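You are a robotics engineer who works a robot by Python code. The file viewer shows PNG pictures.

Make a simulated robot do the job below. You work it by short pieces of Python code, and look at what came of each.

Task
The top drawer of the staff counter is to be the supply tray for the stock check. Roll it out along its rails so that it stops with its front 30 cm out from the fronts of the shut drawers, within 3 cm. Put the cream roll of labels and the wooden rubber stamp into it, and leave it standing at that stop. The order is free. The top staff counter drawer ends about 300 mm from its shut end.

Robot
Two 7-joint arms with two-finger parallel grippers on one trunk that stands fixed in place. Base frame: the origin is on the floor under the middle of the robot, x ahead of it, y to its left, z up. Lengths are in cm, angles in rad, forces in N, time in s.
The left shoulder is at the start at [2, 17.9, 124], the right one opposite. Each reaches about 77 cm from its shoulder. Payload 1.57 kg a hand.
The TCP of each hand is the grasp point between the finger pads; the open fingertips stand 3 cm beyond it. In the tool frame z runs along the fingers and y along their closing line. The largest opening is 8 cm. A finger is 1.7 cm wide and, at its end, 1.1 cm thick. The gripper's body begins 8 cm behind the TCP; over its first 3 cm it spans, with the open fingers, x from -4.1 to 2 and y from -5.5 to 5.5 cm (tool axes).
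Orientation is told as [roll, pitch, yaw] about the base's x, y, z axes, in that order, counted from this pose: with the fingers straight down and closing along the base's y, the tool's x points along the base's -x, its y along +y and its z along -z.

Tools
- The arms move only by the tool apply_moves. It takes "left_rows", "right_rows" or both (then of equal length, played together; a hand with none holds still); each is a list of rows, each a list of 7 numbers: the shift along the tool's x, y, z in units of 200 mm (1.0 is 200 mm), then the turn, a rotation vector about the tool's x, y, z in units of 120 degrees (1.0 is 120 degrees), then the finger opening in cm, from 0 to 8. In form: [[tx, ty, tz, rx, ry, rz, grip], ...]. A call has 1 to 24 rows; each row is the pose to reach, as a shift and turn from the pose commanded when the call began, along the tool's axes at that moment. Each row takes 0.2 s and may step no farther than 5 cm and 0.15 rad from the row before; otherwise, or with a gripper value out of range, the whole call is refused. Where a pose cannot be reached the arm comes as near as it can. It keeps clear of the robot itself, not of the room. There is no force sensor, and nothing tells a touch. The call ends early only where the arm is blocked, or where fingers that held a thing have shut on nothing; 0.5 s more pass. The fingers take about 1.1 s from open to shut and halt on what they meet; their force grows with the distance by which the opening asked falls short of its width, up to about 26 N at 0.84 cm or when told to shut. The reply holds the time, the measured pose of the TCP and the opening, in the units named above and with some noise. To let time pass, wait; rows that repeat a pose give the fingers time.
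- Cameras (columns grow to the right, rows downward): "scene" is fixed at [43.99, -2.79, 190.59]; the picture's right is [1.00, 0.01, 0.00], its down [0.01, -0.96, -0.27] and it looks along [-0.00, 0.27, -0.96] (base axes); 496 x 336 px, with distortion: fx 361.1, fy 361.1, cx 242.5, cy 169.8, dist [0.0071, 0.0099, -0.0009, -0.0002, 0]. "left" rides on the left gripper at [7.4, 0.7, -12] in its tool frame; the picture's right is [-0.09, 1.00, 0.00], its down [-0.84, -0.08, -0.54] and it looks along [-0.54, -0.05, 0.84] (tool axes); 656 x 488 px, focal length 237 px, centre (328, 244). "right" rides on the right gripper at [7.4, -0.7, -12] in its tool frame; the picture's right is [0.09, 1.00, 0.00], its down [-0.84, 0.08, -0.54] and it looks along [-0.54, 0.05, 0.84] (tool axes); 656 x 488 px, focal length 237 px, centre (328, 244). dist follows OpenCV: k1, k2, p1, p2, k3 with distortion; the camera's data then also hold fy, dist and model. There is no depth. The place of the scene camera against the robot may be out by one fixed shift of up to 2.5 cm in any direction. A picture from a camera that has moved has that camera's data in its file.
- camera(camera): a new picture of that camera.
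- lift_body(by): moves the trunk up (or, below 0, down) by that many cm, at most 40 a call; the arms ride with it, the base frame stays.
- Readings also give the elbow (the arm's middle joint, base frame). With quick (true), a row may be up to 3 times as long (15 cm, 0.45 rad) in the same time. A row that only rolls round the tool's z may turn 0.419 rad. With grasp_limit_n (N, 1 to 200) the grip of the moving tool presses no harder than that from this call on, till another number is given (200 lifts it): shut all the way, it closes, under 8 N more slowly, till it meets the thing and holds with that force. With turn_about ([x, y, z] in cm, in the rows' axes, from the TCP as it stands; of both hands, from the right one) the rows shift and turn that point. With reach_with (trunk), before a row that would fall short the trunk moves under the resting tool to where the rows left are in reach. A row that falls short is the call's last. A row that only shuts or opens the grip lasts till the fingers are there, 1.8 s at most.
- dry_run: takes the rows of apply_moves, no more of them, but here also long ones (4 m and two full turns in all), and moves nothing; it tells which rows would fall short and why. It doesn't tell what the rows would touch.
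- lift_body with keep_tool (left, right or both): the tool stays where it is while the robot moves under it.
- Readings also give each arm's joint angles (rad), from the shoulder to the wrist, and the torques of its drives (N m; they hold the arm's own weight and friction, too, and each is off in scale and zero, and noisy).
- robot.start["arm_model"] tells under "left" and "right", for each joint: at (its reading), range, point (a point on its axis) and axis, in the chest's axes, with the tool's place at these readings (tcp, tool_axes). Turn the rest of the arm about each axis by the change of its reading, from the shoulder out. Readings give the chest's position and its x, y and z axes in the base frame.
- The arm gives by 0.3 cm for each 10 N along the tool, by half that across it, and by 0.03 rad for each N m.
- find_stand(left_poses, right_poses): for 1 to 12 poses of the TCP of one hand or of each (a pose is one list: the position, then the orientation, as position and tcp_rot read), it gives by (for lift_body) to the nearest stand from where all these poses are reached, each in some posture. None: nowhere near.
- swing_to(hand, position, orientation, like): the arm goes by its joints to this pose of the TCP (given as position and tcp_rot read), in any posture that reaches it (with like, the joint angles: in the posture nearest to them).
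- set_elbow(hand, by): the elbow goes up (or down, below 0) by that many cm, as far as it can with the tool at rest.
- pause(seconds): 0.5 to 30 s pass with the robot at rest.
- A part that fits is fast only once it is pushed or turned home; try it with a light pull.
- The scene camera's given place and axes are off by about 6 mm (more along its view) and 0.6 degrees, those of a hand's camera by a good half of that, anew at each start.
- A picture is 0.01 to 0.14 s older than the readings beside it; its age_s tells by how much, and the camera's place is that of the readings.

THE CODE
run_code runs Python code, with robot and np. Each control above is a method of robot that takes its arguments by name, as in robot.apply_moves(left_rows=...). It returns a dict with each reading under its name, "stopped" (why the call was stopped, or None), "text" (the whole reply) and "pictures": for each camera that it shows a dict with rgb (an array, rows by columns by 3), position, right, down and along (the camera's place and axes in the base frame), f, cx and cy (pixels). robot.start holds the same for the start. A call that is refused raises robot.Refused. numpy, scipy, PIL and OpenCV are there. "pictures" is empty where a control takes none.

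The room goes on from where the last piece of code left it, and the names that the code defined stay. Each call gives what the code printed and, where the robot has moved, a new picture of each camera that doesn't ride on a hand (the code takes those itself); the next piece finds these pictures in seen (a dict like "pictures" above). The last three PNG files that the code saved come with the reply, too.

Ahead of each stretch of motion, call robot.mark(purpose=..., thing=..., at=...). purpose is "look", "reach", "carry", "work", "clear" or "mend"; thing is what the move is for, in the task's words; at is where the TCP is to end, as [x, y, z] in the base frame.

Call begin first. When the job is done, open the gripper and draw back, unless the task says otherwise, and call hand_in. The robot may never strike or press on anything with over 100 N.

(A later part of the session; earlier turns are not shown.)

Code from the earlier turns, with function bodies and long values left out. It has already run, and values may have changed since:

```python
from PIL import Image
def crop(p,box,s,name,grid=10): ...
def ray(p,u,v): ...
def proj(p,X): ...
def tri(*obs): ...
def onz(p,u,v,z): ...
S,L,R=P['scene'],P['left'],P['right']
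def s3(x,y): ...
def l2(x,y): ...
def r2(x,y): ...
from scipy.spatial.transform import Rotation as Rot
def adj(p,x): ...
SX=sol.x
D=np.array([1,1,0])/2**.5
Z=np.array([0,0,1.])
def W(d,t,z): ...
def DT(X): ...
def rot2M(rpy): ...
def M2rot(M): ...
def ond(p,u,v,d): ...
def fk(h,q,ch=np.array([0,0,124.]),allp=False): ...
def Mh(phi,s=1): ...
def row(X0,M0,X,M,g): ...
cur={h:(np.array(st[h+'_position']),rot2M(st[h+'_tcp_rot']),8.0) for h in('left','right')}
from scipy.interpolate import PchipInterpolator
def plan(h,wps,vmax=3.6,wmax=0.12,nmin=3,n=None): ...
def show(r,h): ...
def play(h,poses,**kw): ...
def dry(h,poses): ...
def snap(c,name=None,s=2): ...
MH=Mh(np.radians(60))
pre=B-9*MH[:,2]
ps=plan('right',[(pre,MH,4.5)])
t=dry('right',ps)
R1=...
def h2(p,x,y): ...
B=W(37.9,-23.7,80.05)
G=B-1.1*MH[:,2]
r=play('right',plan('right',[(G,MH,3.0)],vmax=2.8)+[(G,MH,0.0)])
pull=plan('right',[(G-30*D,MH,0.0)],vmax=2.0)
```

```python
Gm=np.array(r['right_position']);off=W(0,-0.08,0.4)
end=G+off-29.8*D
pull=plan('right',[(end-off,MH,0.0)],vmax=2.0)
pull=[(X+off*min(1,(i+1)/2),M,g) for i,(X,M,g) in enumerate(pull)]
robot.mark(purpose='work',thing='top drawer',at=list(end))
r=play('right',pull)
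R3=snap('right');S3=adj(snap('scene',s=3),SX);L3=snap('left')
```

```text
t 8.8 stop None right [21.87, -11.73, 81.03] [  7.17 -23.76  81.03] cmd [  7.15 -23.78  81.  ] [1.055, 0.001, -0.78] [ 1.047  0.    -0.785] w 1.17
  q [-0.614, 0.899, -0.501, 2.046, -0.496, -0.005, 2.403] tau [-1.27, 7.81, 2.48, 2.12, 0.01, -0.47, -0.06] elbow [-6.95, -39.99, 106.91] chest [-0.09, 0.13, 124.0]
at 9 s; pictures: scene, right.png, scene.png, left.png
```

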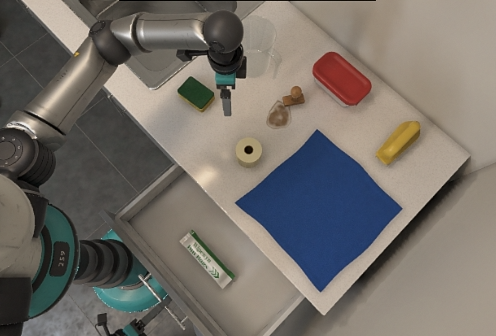

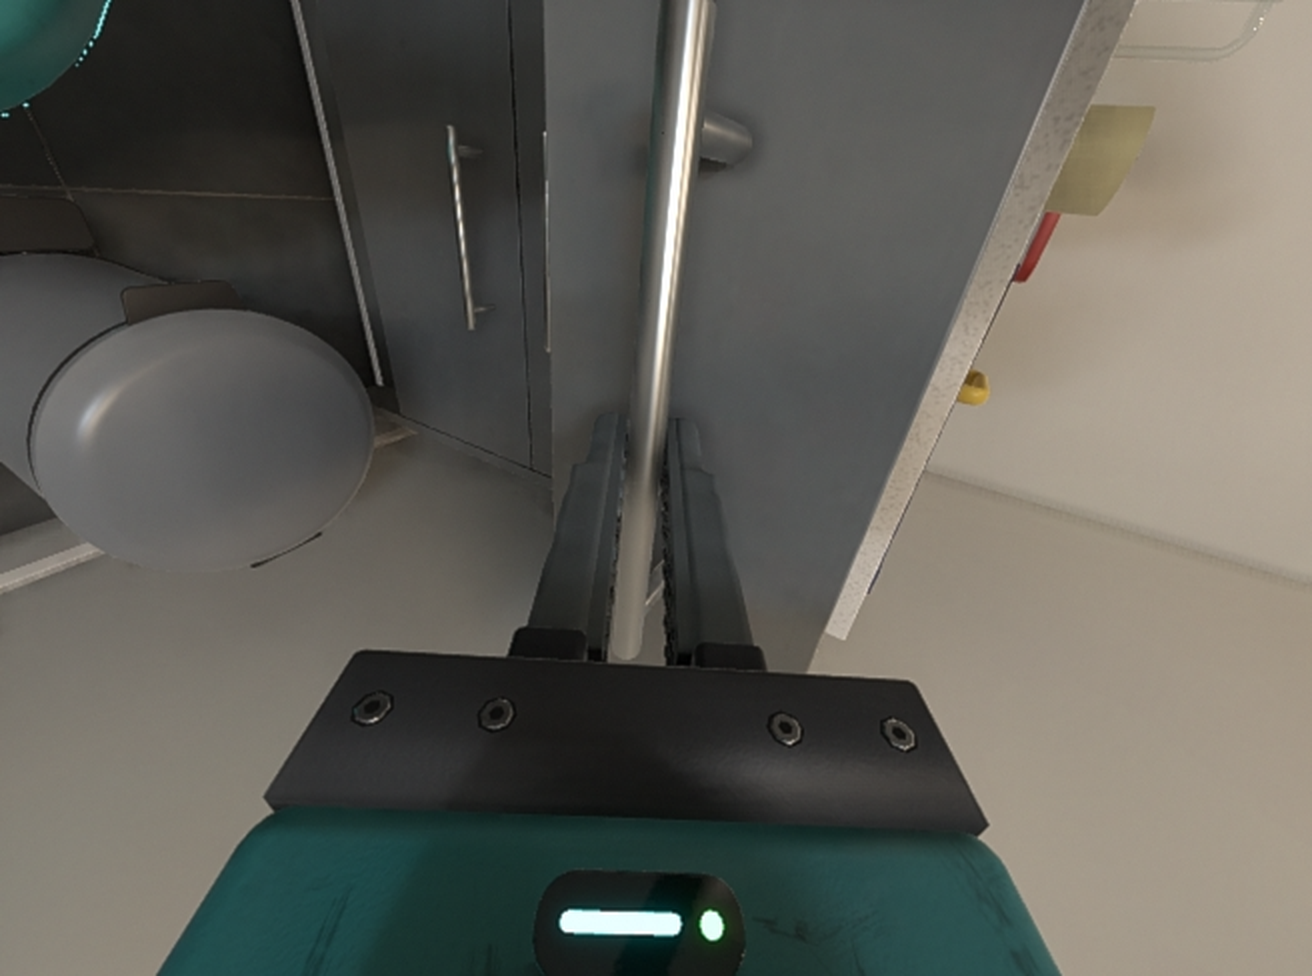

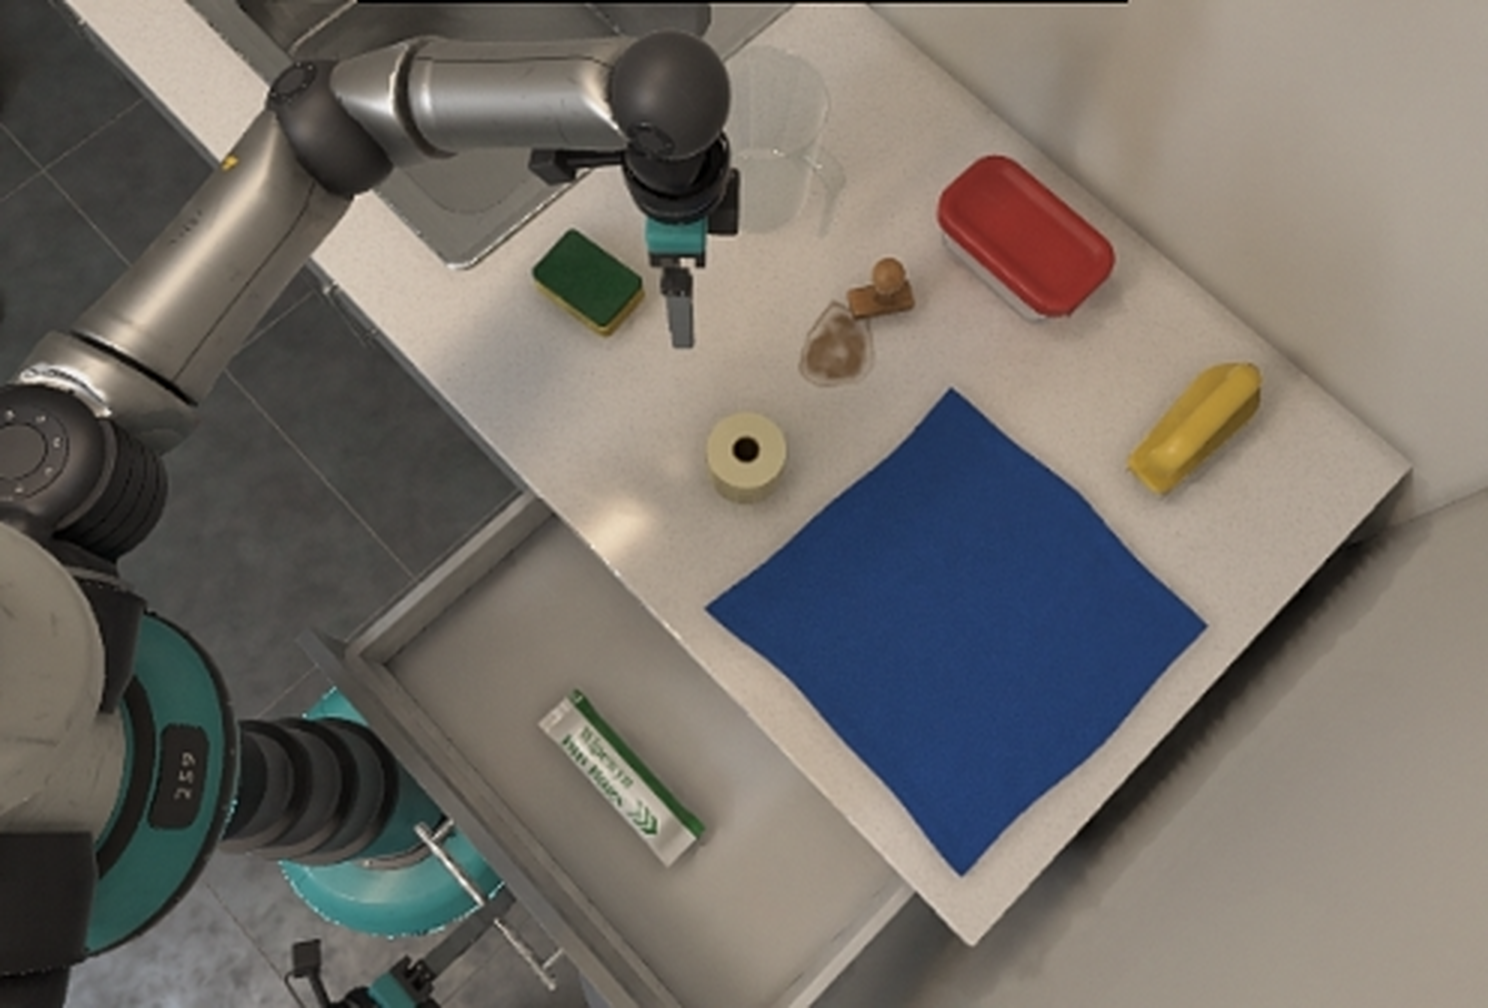

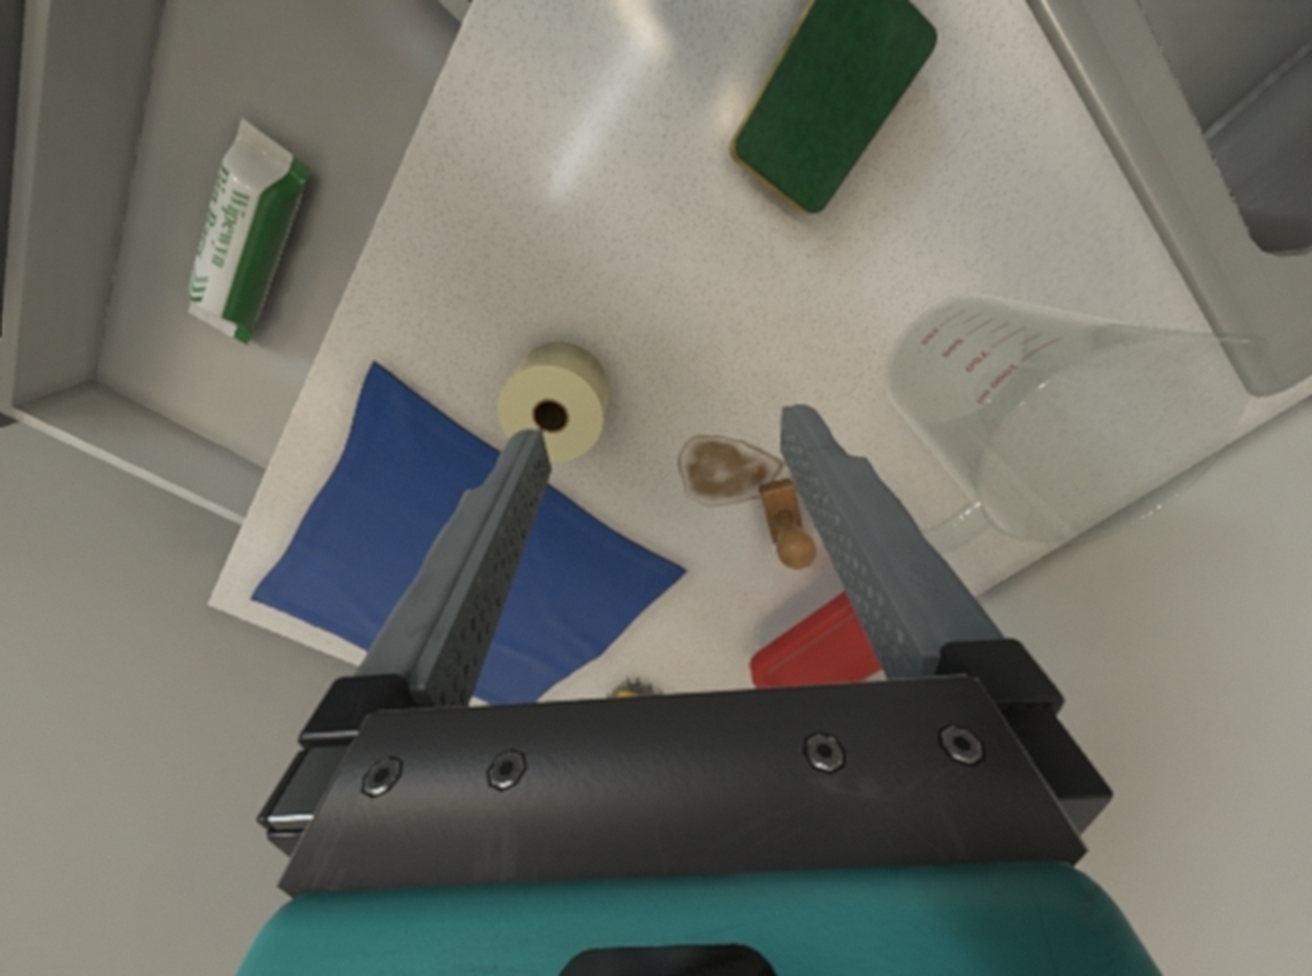

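```python
E0=cur['right'][0]
back=E0-5*MH[:,2]+W(-6,-2,1)
ps=[(E0,MH,3.0)]
sv=cur['right'];cur['right']=ps[0];ps+=plan('right',[(E0-5*MH[:,2],MH,4.0),(back,MH,8.0)],vmax=2.8);cur['right']=sv
t=dry('right',ps);print(len(ps),t)
if t.startswith('every'):
    robot.mark(purpose='clear',thing='top drawer handle',at=list(back))
    r=play('right',ps)
R4=snap('right');S4=adj(snap('scene',s=3),SX);L4=robot.camera(camera='left')['pictures']['left']
crop(S4,(90,150,320,336),5,'a.png')
crop(L4,(0,0,260,280),4,'b.png',20)
```

```text
8 every row is in reach
t 11.3 stop None right [16.08, -20.57, 84.53] [ -3.17 -25.92  84.53] cmd [ -3.18 -25.78  84.5 ] [1.047, 0.0, -0.783] [ 1.047  0.    -0.785] w 7.98
  q [-1.147, 0.641, 0.222, 2.101, -1.059, 0.518, 2.861] tau [-4.27, 3.52, 2.78, 3.52, 0.74, 0.15, 0.01] elbow [-17.67, -35.56, 111.82] chest [0.16, 0.03, 123.82]
at 11 s; pictures: scene, scene.png, a.png, b.png
```

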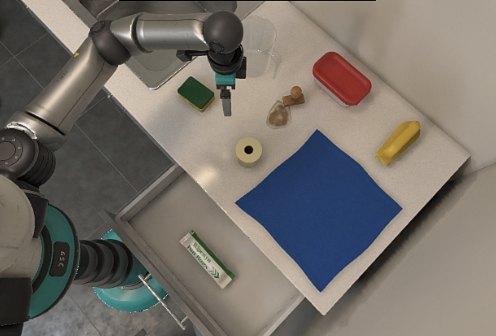

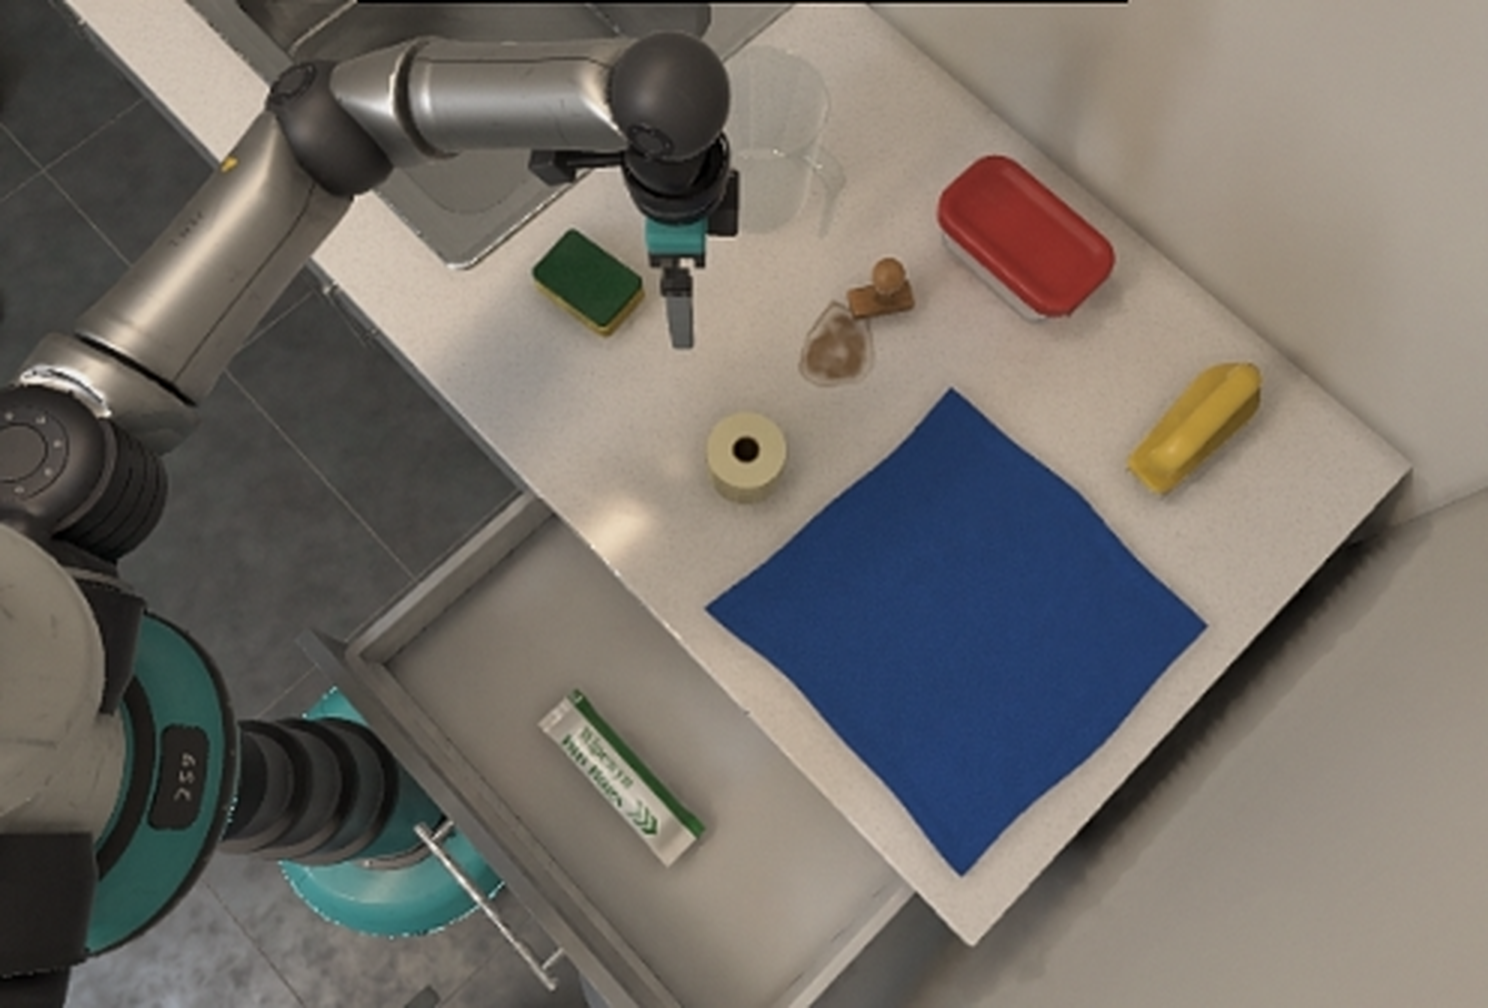

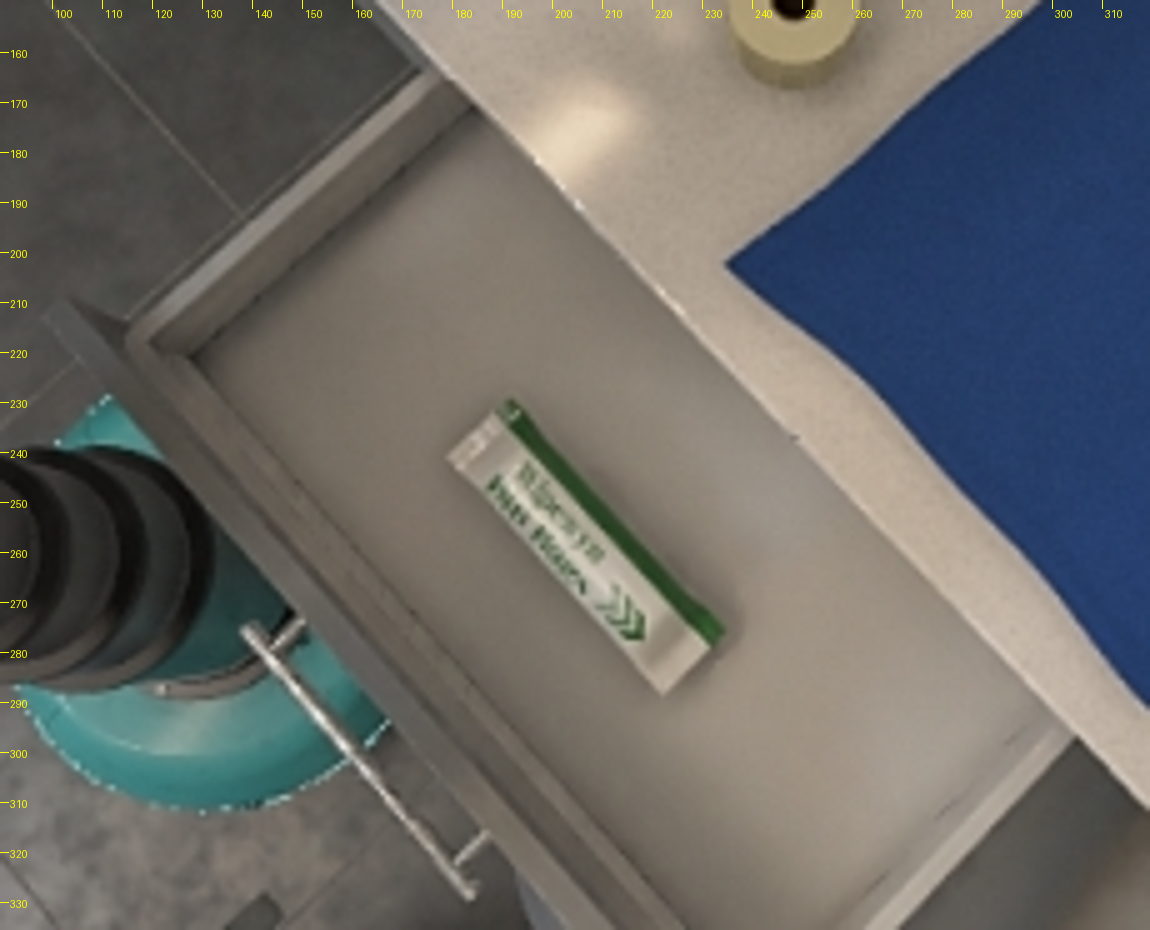

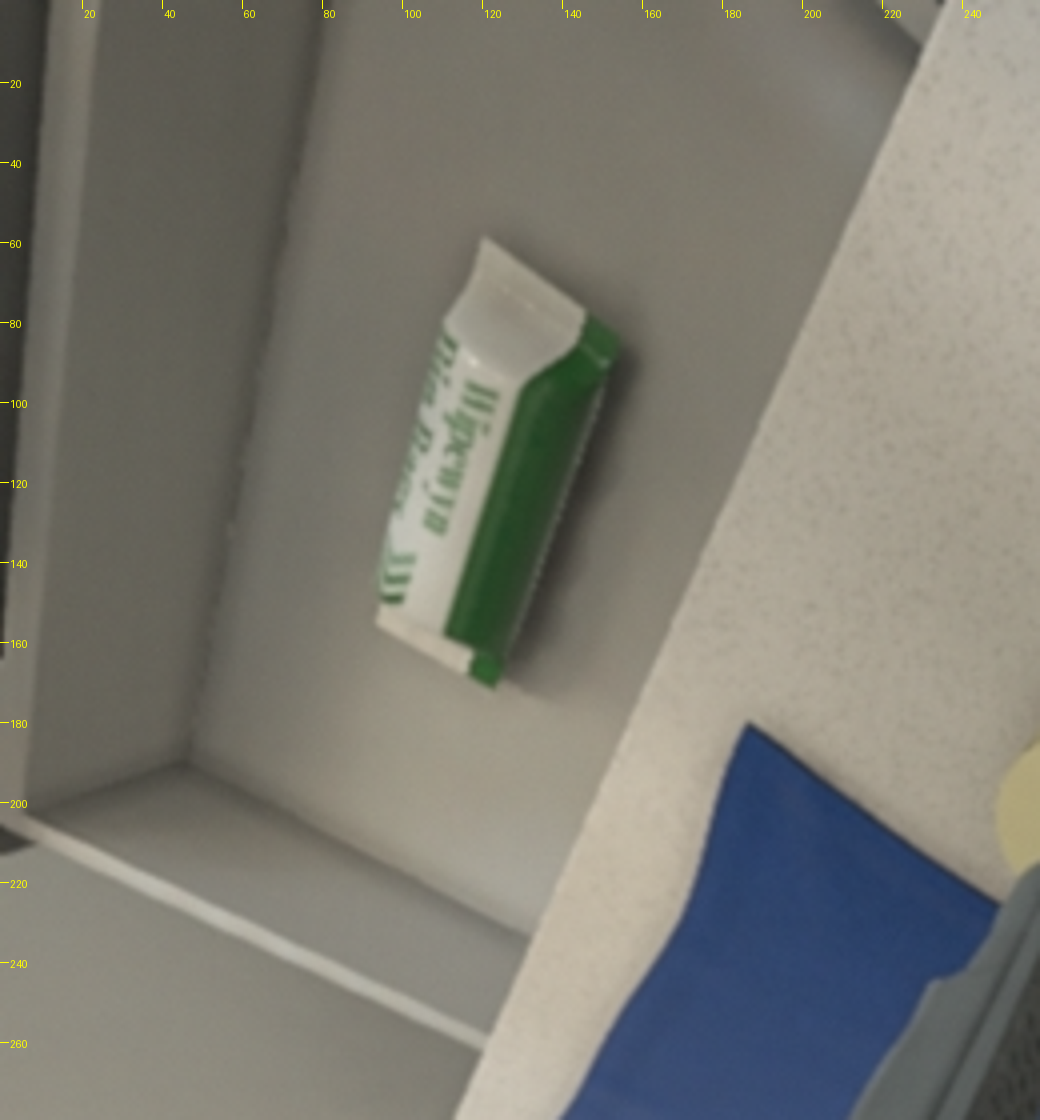

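```python
for n,a,b in [('p1',(120,59),(179,240.7)),('p2',(154,84),(191.7,229)),('p3',(123,171),(234.3,276)),('p4',(93.5,155),(222.3,288.3))]:
    X,e=tri((L4,*a),(S4,*b));print(n,DT(X),e)
for z in (73,74,75,76,77):
    print(z,'L front',DT(onz(L4,46,190.5,z)),DT(onz(L4,80,2,z)),'right',DT(onz(L4,131,234,z)),'left',DT(onz(L4,229,11.5,z)),'| S',DT(onz(S4,127.7,220.7,z)),DT(onz(S4,183.5,171,z)),DT(onz(S4,171.5,271.5,z)),DT(onz(S4,292,297.5,z)))
for z in (82,83,84,85):
    print(z,'L',DT(onz(L4,5.5,202,z)),DT(onz(L4,24.5,2,z)),DT(onz(L4,121,258,z)),'S',DT(onz(S4,119,217.5,z)),DT(onz(S4,179,165.5,z)),DT(onz(S4,301,294.5,z)))
print('handle',DT(onz(S4,138.7,275,80.3)),DT(onz(S4,184,328.5,80.3)))
crop(L4,(230,150,440,310),6,'a.png');crop(R,(450,170,600,310),7,'b.png')
```

```text
p1 [ 22.81 -14.01  79.3 ] [0.13, 0.13]
p2 [ 27.9  -14.04  79.01] [0.11, 0.11]
p3 [ 27.73 -33.01  78.65] [0.08, 0.08]
p4 [ 22.81 -33.02  79.14] [0.15, 0.15]
73 L front [ 12.27 -53.72  73.  ] [ 11.97 -12.57  73.  ] right [ 31.13 -53.49  73.  ] left [31.16  1.88 73.  ] | S [14.81  3.26 73.  ] [38.79  3.25 73.  ] [ 14.59 -18.48  73.  ] [ 36.01 -49.84  73.  ]
74 L front [ 12.98 -52.65  74.  ] [ 12.7  -12.26  74.  ] right [ 31.5  -52.43  74.  ] left [31.52  1.92 74.  ] | S [14.95  2.94 74.  ] [38.72  2.94 74.  ] [ 14.72 -18.6   74.  ] [ 35.96 -49.7   74.  ]
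75 L front [ 13.7  -51.58  75.  ] [ 13.41 -11.96  75.  ] right [ 31.86 -51.36  75.  ] left [31.88  1.96 75.  ] | S [15.08  2.63 75.  ] [38.64  2.62 75.  ] [ 14.86 -18.73  75.  ] [ 35.91 -49.56  75.  ]
76 L front [ 14.41 -50.52  76.  ] [ 14.14 -11.65  76.  ] right [ 32.23 -50.3   76.  ] left [32.24  1.99 76.  ] | S [15.21  2.31 76.  ] [38.57  2.31 76.  ] [ 14.98 -18.86  76.  ] [ 35.86 -49.42  76.  ]
77 L front [ 15.13 -49.45  77.  ] [ 14.86 -11.35  77.  ] right [ 32.59 -49.24  77.  ] left [32.6   2.03 77.  ] | S [15.34  2.01 77.  ] [38.49  1.99 77.  ] [ 15.13 -18.99  77.  ] [ 35.81 -49.29  77.  ]
82 L [ 12.77 -52.16  82.  ] [ 12.67 -14.62  82.  ] [ 34.51 -52.26  82.  ] S [14.75  2.97 82.  ] [38.3   2.72 82.  ] [ 37.96 -49.79  82.  ]
83 L [ 13.62 -50.9   83.  ] [ 13.52 -14.21  83.  ] [ 34.89 -51.01  83.  ] S [14.89  2.63 83.  ] [38.22  2.38 83.  ] [ 37.89 -49.65  83.  ]
84 L [ 14.47 -49.65  84.  ] [ 14.38 -13.8   84.  ] [ 35.25 -49.76  84.  ] S [15.03  2.29 84.  ] [38.14  2.05 84.  ] [ 37.82 -49.49  84.  ]
85 L [ 15.32 -48.41  85.  ] [ 15.22 -13.39  85.  ] [ 35.61 -48.51  85.  ] S [15.17  1.95 85.  ] [38.07  1.71 85.  ] [ 37.75 -49.34  85.  ]
handle [  8.09 -13.53  80.3 ] [  8.   -33.45  80.3 ]
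at 11 s; pictures: a.png, b.png
```

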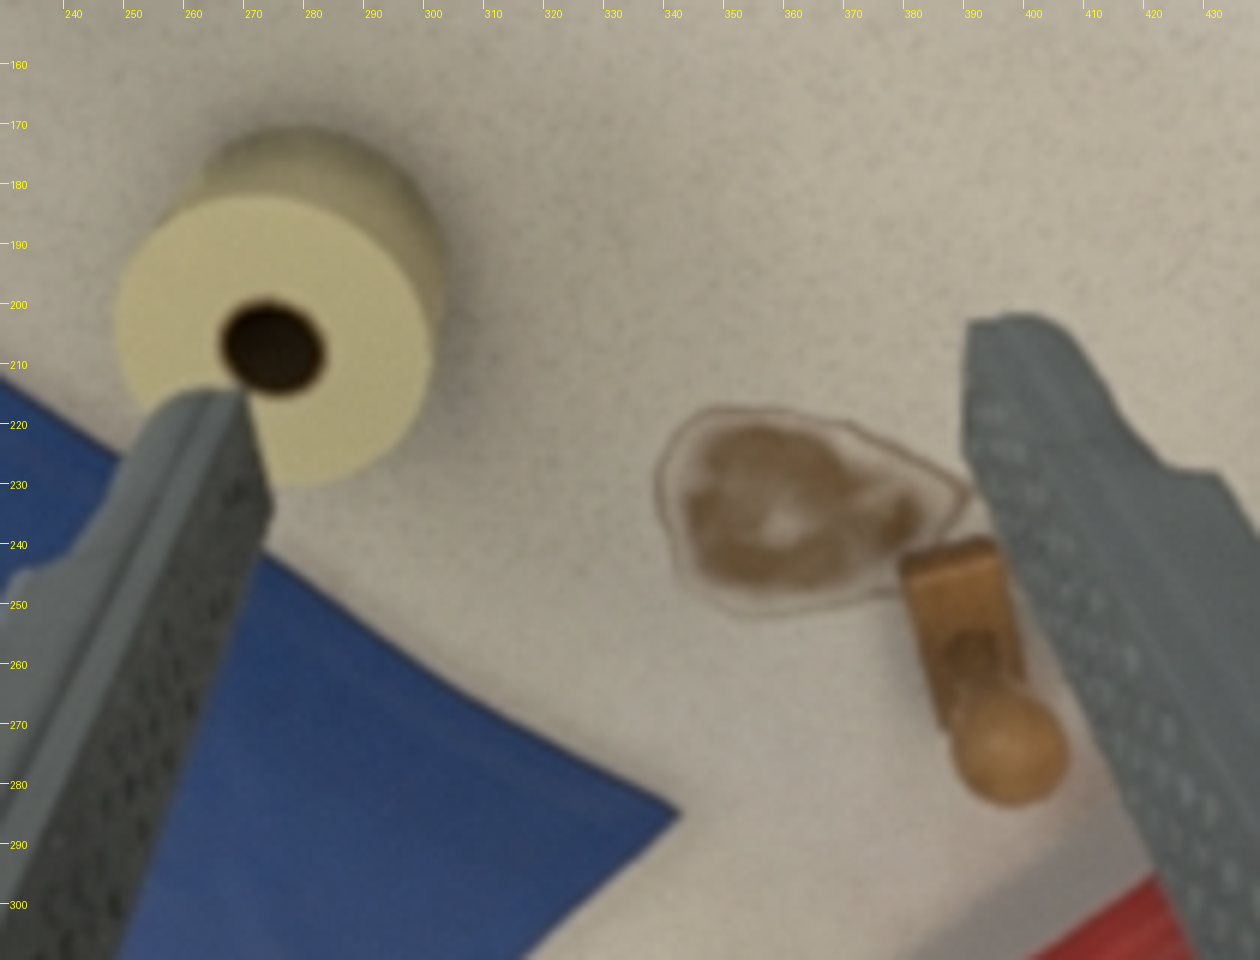

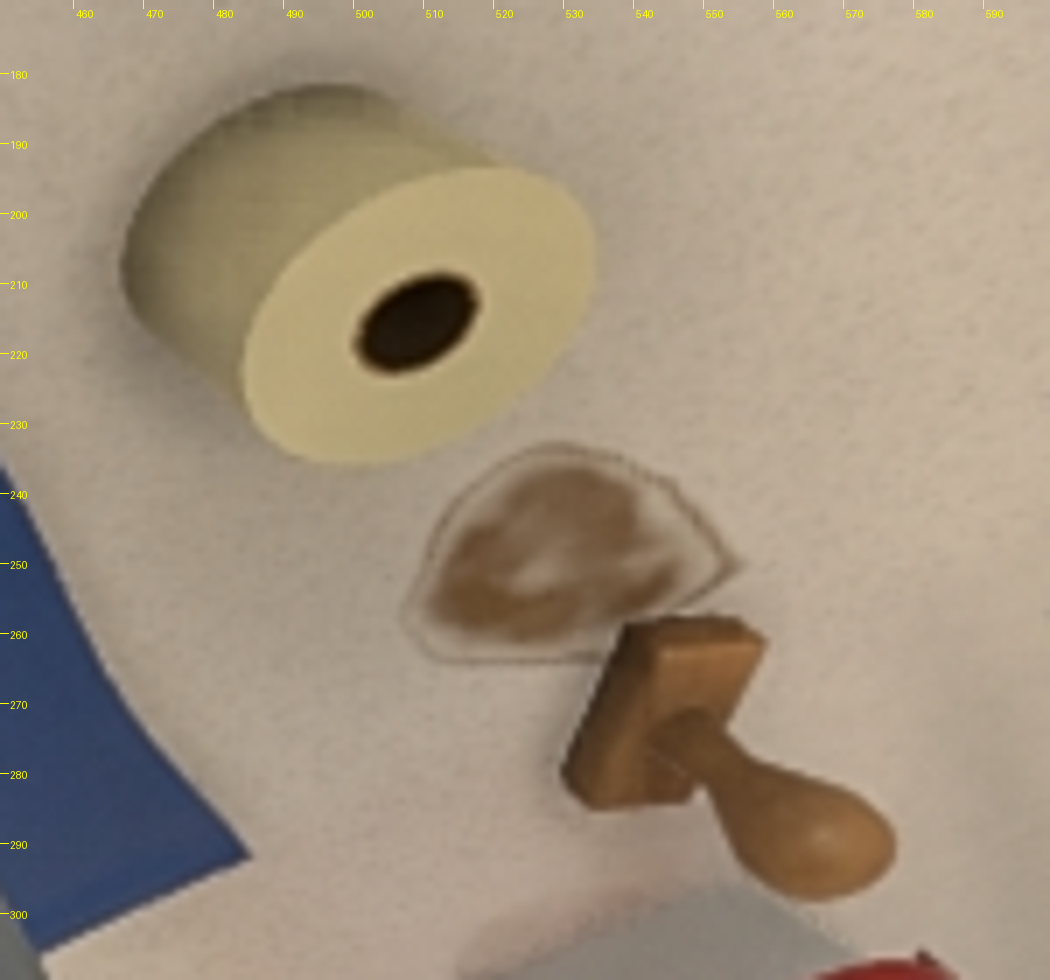

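```python
def Md(yaw): return rot2M([0,0,np.radians(yaw)])
r=robot.camera(camera='left')
MR=Md(15);C=np.array([46.3,29.9,0])
X0,M0,_=cur['left']
print(robot.dry_run(left_rows=[row(X0,M0,*p) for p in [(C+100.8*Z,MR,8),(C+94.3*Z,MR,8),(C+100*Z,MR,8),(W(29,-6,100),Md(45),8),(W(29,-6,81),Md(45),8),(W(29,-6,100),Md(45),8),(np.array([59.8,47.8,104]),Md(45),8),(np.array([59.8,47.8,97]),Md(45),8),(W(20.5,-6,102),Md(45),8),(W(20.5,-6,83),Md(45),8)]])['text'])
ps=plan('left',[(C+100.8*Z,MR,8.0)])
robot.mark(purpose='reach',thing='cream roll of labels',at=list(C+94.3*Z))
r=play('left',ps);L5=snap('left')
```

```text
left hand would fall short: row 7, 8, 9, 10 (row 7: the arm is stretched; short by 9.1 cm and 0.0 rad; another posture of the arm reaches the last pose; with reach_with the robot looks for a place from which the rows are in reach)
t 13.1 stop None left [46.24, 30.07, 100.74] [ 53.96 -11.43 100.74] cmd [ 53.88 -11.6  100.8 ] [-0.001, -0.003, 0.263] [0.    0.    0.262] w 8.02
  q [1.295, 0.927, -1.222, 1.436, 1.389, -1.67, 0.735] tau [11.2, 3.21, 4.72, 1.65, -0.1, 0.11, -0.01] elbow [21.09, 39.63, 119.35] chest [-0.06, -0.05, 123.99]
at 13 s; pictures: scene, left.png
```

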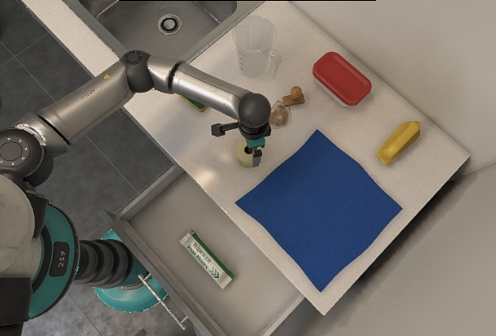

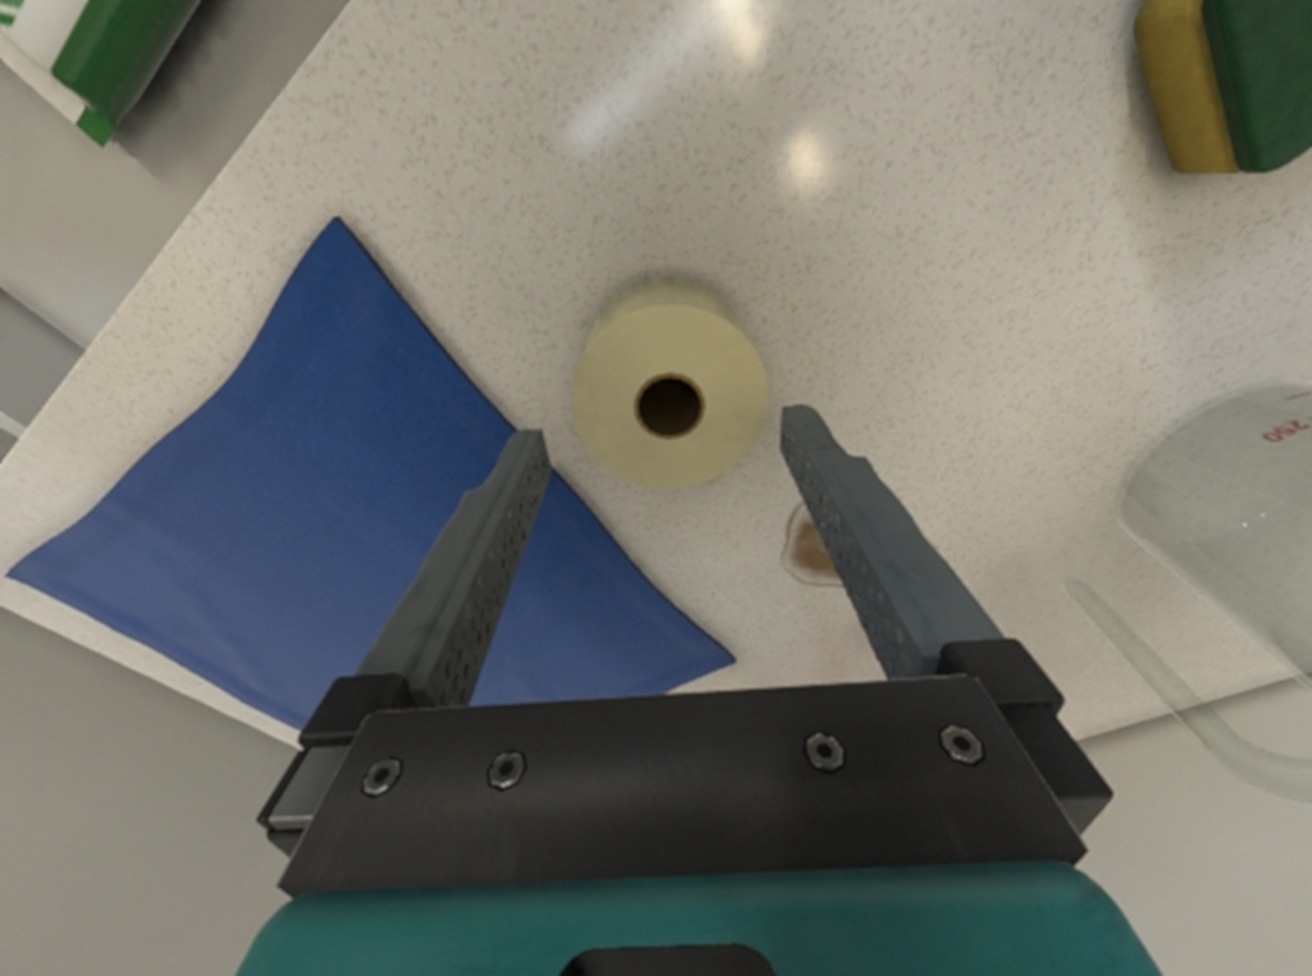

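```python
r=robot.camera(camera='left');Xm=np.array(r['left_position']);Mm=rot2M(r['left_tcp_rot'])
print(Xm,r['left_tcp_rot'])
X,e=tri(h2(L5,670,406),(L4,274.8,207.3));print(X,e)
X,e=tri(h2(L5,670,406),(L4,274.8,207.3),(R,509,215.6));print(X,e)
tl=lambda X:(Mm.T@(X-Xm)).round(2)
pp=[onz(*h2(L5,x,y),95.5) for x,y in[(573,400),(767,392),(670,303),(672,490),(670,406)]]
print([tl(p) for p in pp])
for x,y in [(541,431),(550,465),(782,408),(781,443)]:
    print('tip',tl(onz(*h2(L5,x,y),Xm[2]-3)))
print('cloth',tri(h2(L5,337,216),l2(374,361),r2(836,350)),tri(h2(L5,736,660),l2(686,571),r2(971,585)))
print('jug handle end',tri(h2(L5,1068,579),r2(1203,514),(S4,273.5,78.5)))
print('p3',DT(tri(h2(L5,104,146),(L4,123,171),(S4,234.3,276))[0]))
crop(L5,(250,120,420,260),7,'a.png')
```

```text
Traceback (most recent call last):
  File "code12", line 2, in <module>
    r=robot.camera(camera='left');Xm=np.array(r['left_position']);Mm=rot2M(r['left_tcp_rot'])
                                              ~^^^^^^^^^^^^^^^^^
KeyError: 'left_position'
at 13 s; pictures: none, as the robot has not moved
```

```python
Xm=np.array([46.24,30.07,100.74]);Mm=rot2M([-0.001,-0.003,0.263])
print(L5['position'],r['pictures']['left']['position'],Xm+Mm@np.array([7.4,.7,-12]))
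X,e=tri(h2(L5,670,406),(L4,274.8,207.3));print(X,e)
X,e=tri(h2(L5,670,406),(L4,274.8,207.3),(R,509,215.6));print(X,e)
tl=lambda X:(Mm.T@(X-Xm)).round(2)
pp=[onz(*h2(L5,x,y),95.5) for x,y in[(573,400),(767,392),(670,303),(672,490),(670,406)]]
print([tl(p) for p in pp])
for x,y in [(541,431),(550,465),(782,408),(781,443)]:
    print('tip',tl(onz(*h2(L5,x,y),Xm[2]-3)))
print('cloth',tri(h2(L5,337,216),l2(374,361),r2(836,350)),tri(h2(L5,736,660),l2(686,571),r2(971,585)))
print('jug handle end',tri(h2(L5,1068,579),r2(1203,514),(S4,273.5,78.5)))
print('p3',DT(tri(h2(L5,104,146),(L4,123,171),(S4,234.3,276))[0]))
crop(L5,(250,120,420,260),7,'a.png')
```

```text
[ 39.09  28.69 112.84] [ 39.09  28.69 112.84] [ 38.87462101  28.82432575 112.71704004]
[45.59 30.27 97.28] [0.05, 0.05]
[46.33 30.06 95.59] [0.39, 0.26, 0.17]
[array([ 0.48, -3.37,  5.24]), array([0.11, 4.12, 5.24]), array([3.7 , 0.66, 5.23]), array([-4.04,  0.15,  5.25]), array([-0.12,  0.36,  5.24])]
tip [ 0.31 -4.2   3.  ]
tip [-1.08 -4.18  3.01]
tip [0.4  4.19 2.99]
tip [-0.95  4.22  3.  ]
cloth (array([42.65, 15.95, 90.7 ]), [0.24, 0.13, 0.14]) (array([66.79, 38.79, 90.67]), [0.48, 0.27, 0.24])
jug handle end (array([53.59, 53.43, 93.48]), [0.65, 0.4, 0.25])
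p3 [ 27.72 -32.99  78.52]
at 13 s; pictures: a.png
```

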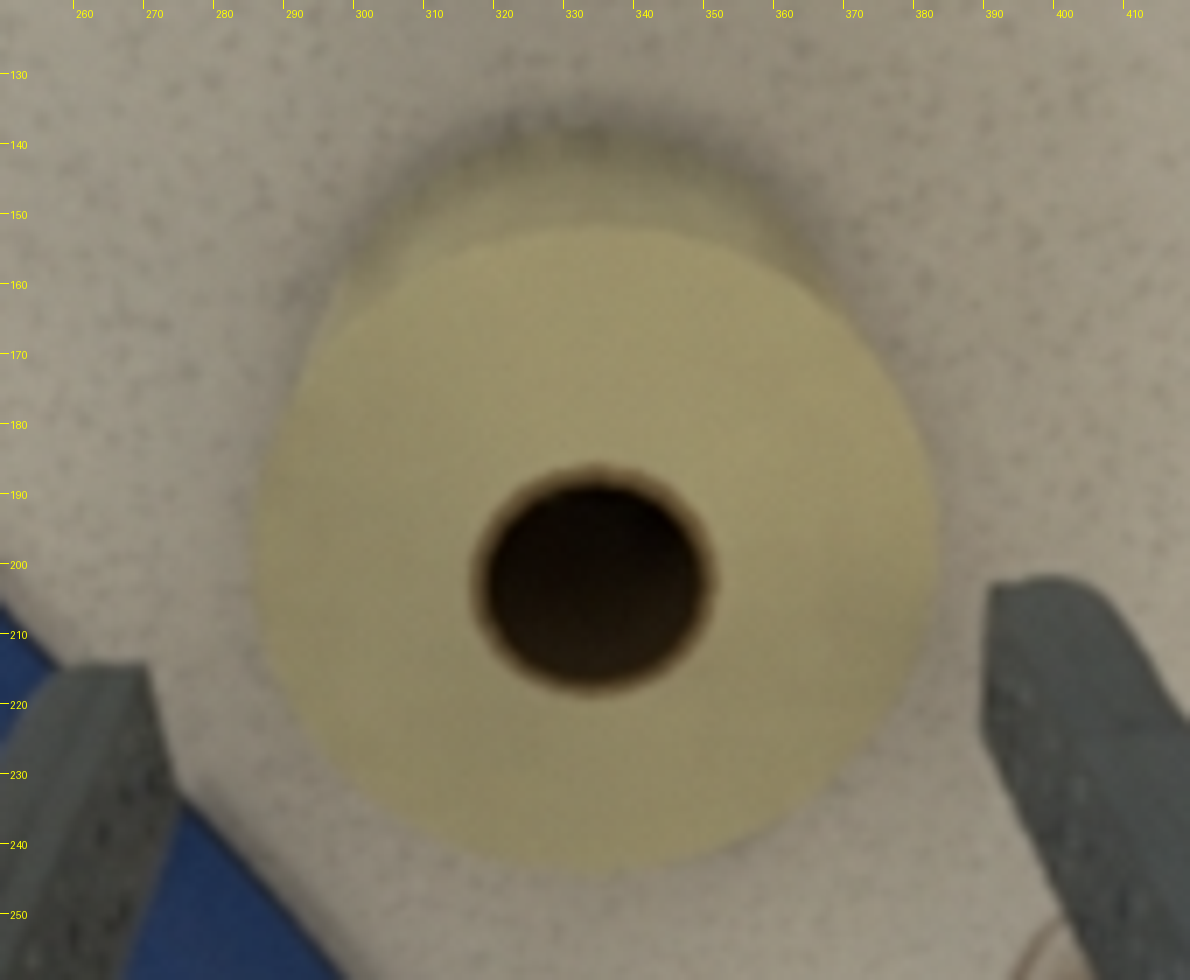

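```python
X0=cur['left'][0];C2=X0+MR@np.array([0.15,0.36,0]);C2[2]=0
robot.mark(purpose='reach',thing='cream roll of labels',at=list(C2+94.35*Z))
r=play('left',[(C2+z*Z,MR,8.0) for z in (99.9,98.4,96.6,95.1,94.35)])
L6=snap('left','a.png')
if not r['stopped'] and abs(r['left_position'][2]-94.3)<0.3:
    r=play('left',[(C2+94.35*Z,MR,0.0)],grasp_limit_n=18)
    L7=snap('left')
```

```text
t 14.6 stop None left [46.14, 30.21, 94.46] [ 53.99 -11.26  94.46] cmd [ 53.93 -11.21  94.35] [-0.003, -0.003, 0.261] [0.    0.    0.262] w 8.02
  q [1.203, 0.922, -1.29, 1.4, 1.356, -1.515, 0.716] tau [11.45, 3.16, 5.04, 1.75, -0.08, 0.08, 0.01] elbow [20.84, 39.58, 117.6] chest [0.06, 0.07, 123.9]
t 15.7 stop None left [46.14, 30.2, 94.46] [ 53.98 -11.27  94.46] cmd [ 53.93 -11.21  94.35] [-0.001, -0.003, 0.261] [0.    0.    0.262] w 7.17
  q [1.203, 0.92, -1.29, 1.401, 1.356, -1.517, 0.717] tau [11.71, 2.94, 4.64, 1.49, -0.08, 0.05, 0.01] elbow [20.85, 39.7, 117.32] chest [0.06, 0.07, 123.9]
at 16 s; pictures: scene, a.png, left.png
```

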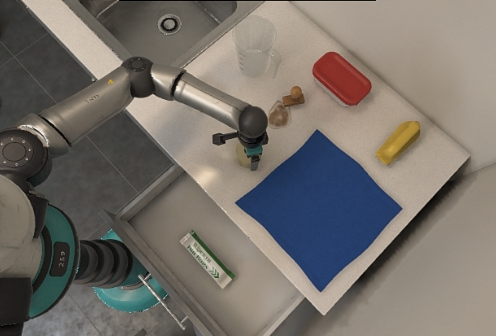

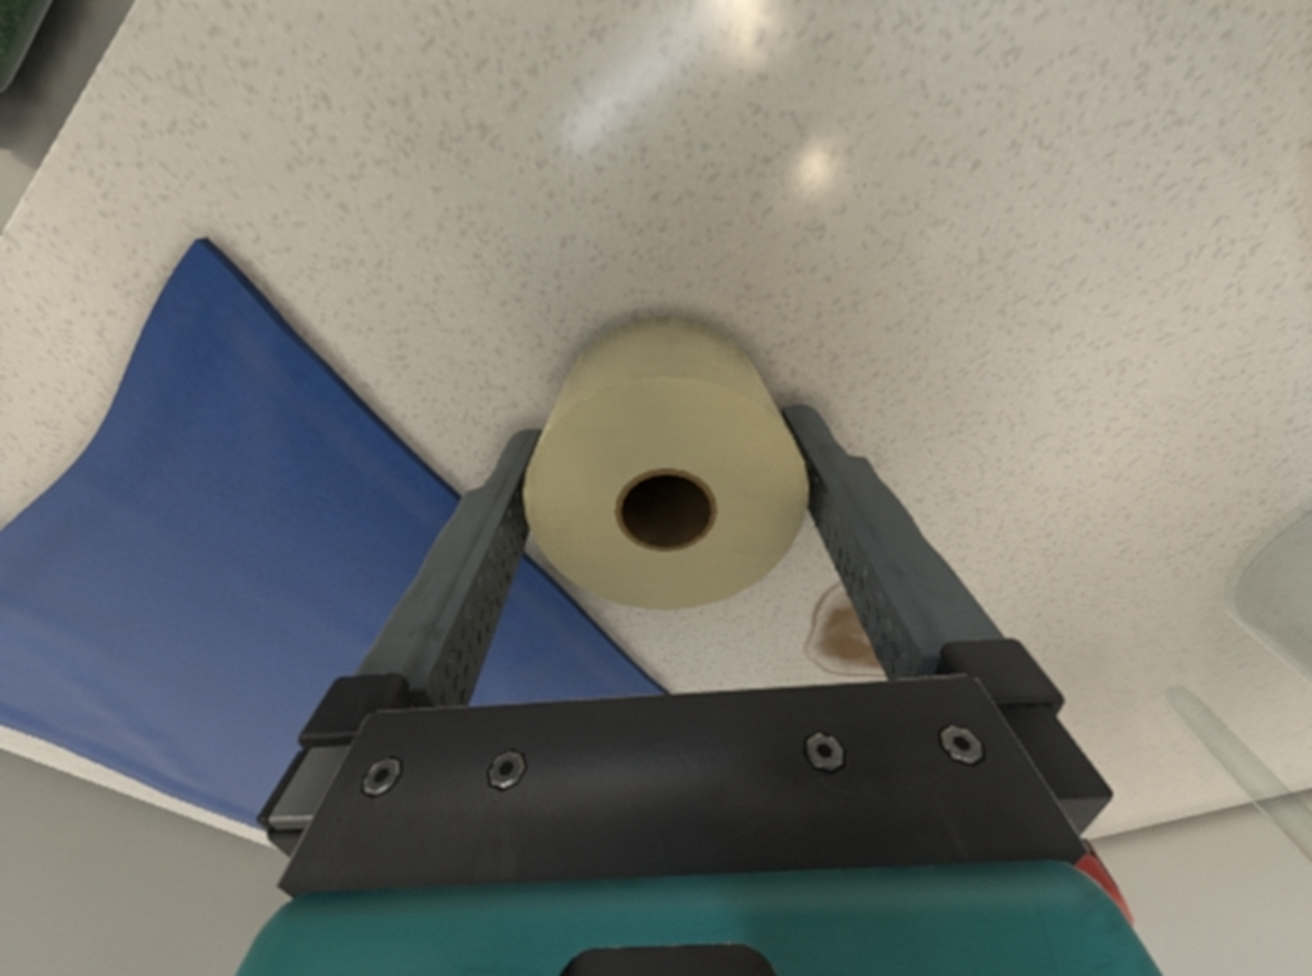

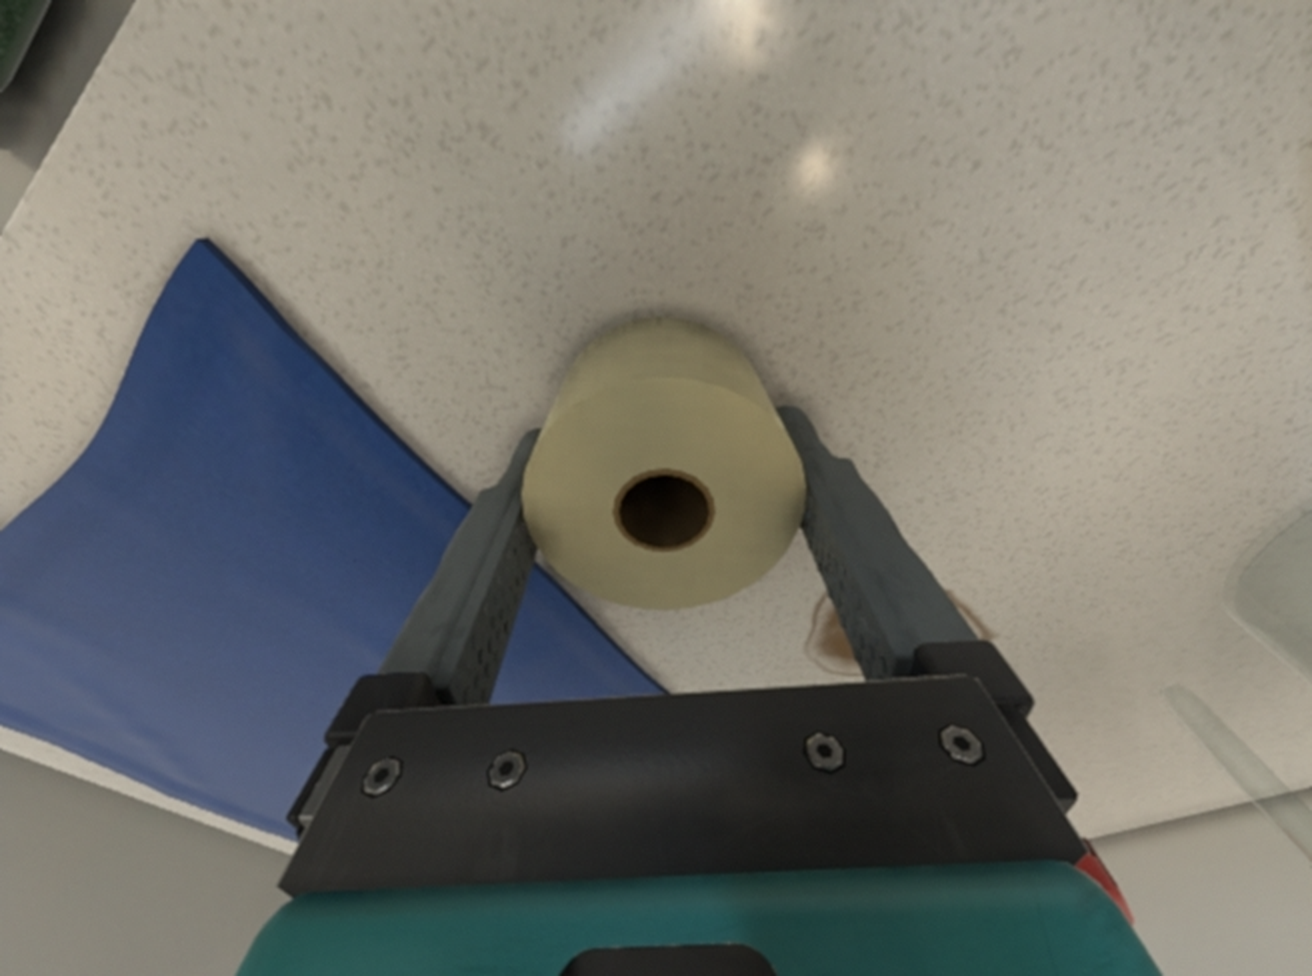

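```python
X0=cur['left'][0];d0,t0,_=DT(X0)
MP=Md(15)
ps=plan('left',[(W(d0-1.0,t0+0.2,97.6),MR,0),(W(43,-8.8,99.5),MR,0),(W(31,-6.4,97.8),MP,0),(W(27.5,-6,92),MP,0),(W(27.5,-6,84),MP,0)],vmax=3.4)
t=dry('left',ps+[(W(27.5,-6,80.8),MP,0)]);print(len(ps),t)
if t.startswith('every'):
    robot.mark(purpose='carry',thing='cream roll of labels',at=list(W(27.5,-6,80.9)))
    r=play('left',ps);L8=snap('left')
```

```text
15 every row is in reach
t 19.1 stop None left [23.53, 14.98, 84.13] [27.23 -6.05 84.13] cmd [27.5 -6.  84. ] [-0.001, -0.003, 0.261] [0.    0.    0.262] w 7.17
  q [0.833, 0.963, -1.552, 2.267, 0.86, -1.403, 1.623] tau [7.07, 4.17, 3.63, 4.46, -0.02, 0.12, 0.02] elbow [16.13, 40.18, 111.27] chest [0.04, -0.04, 123.98]
at 19 s; pictures: scene, left.png
```

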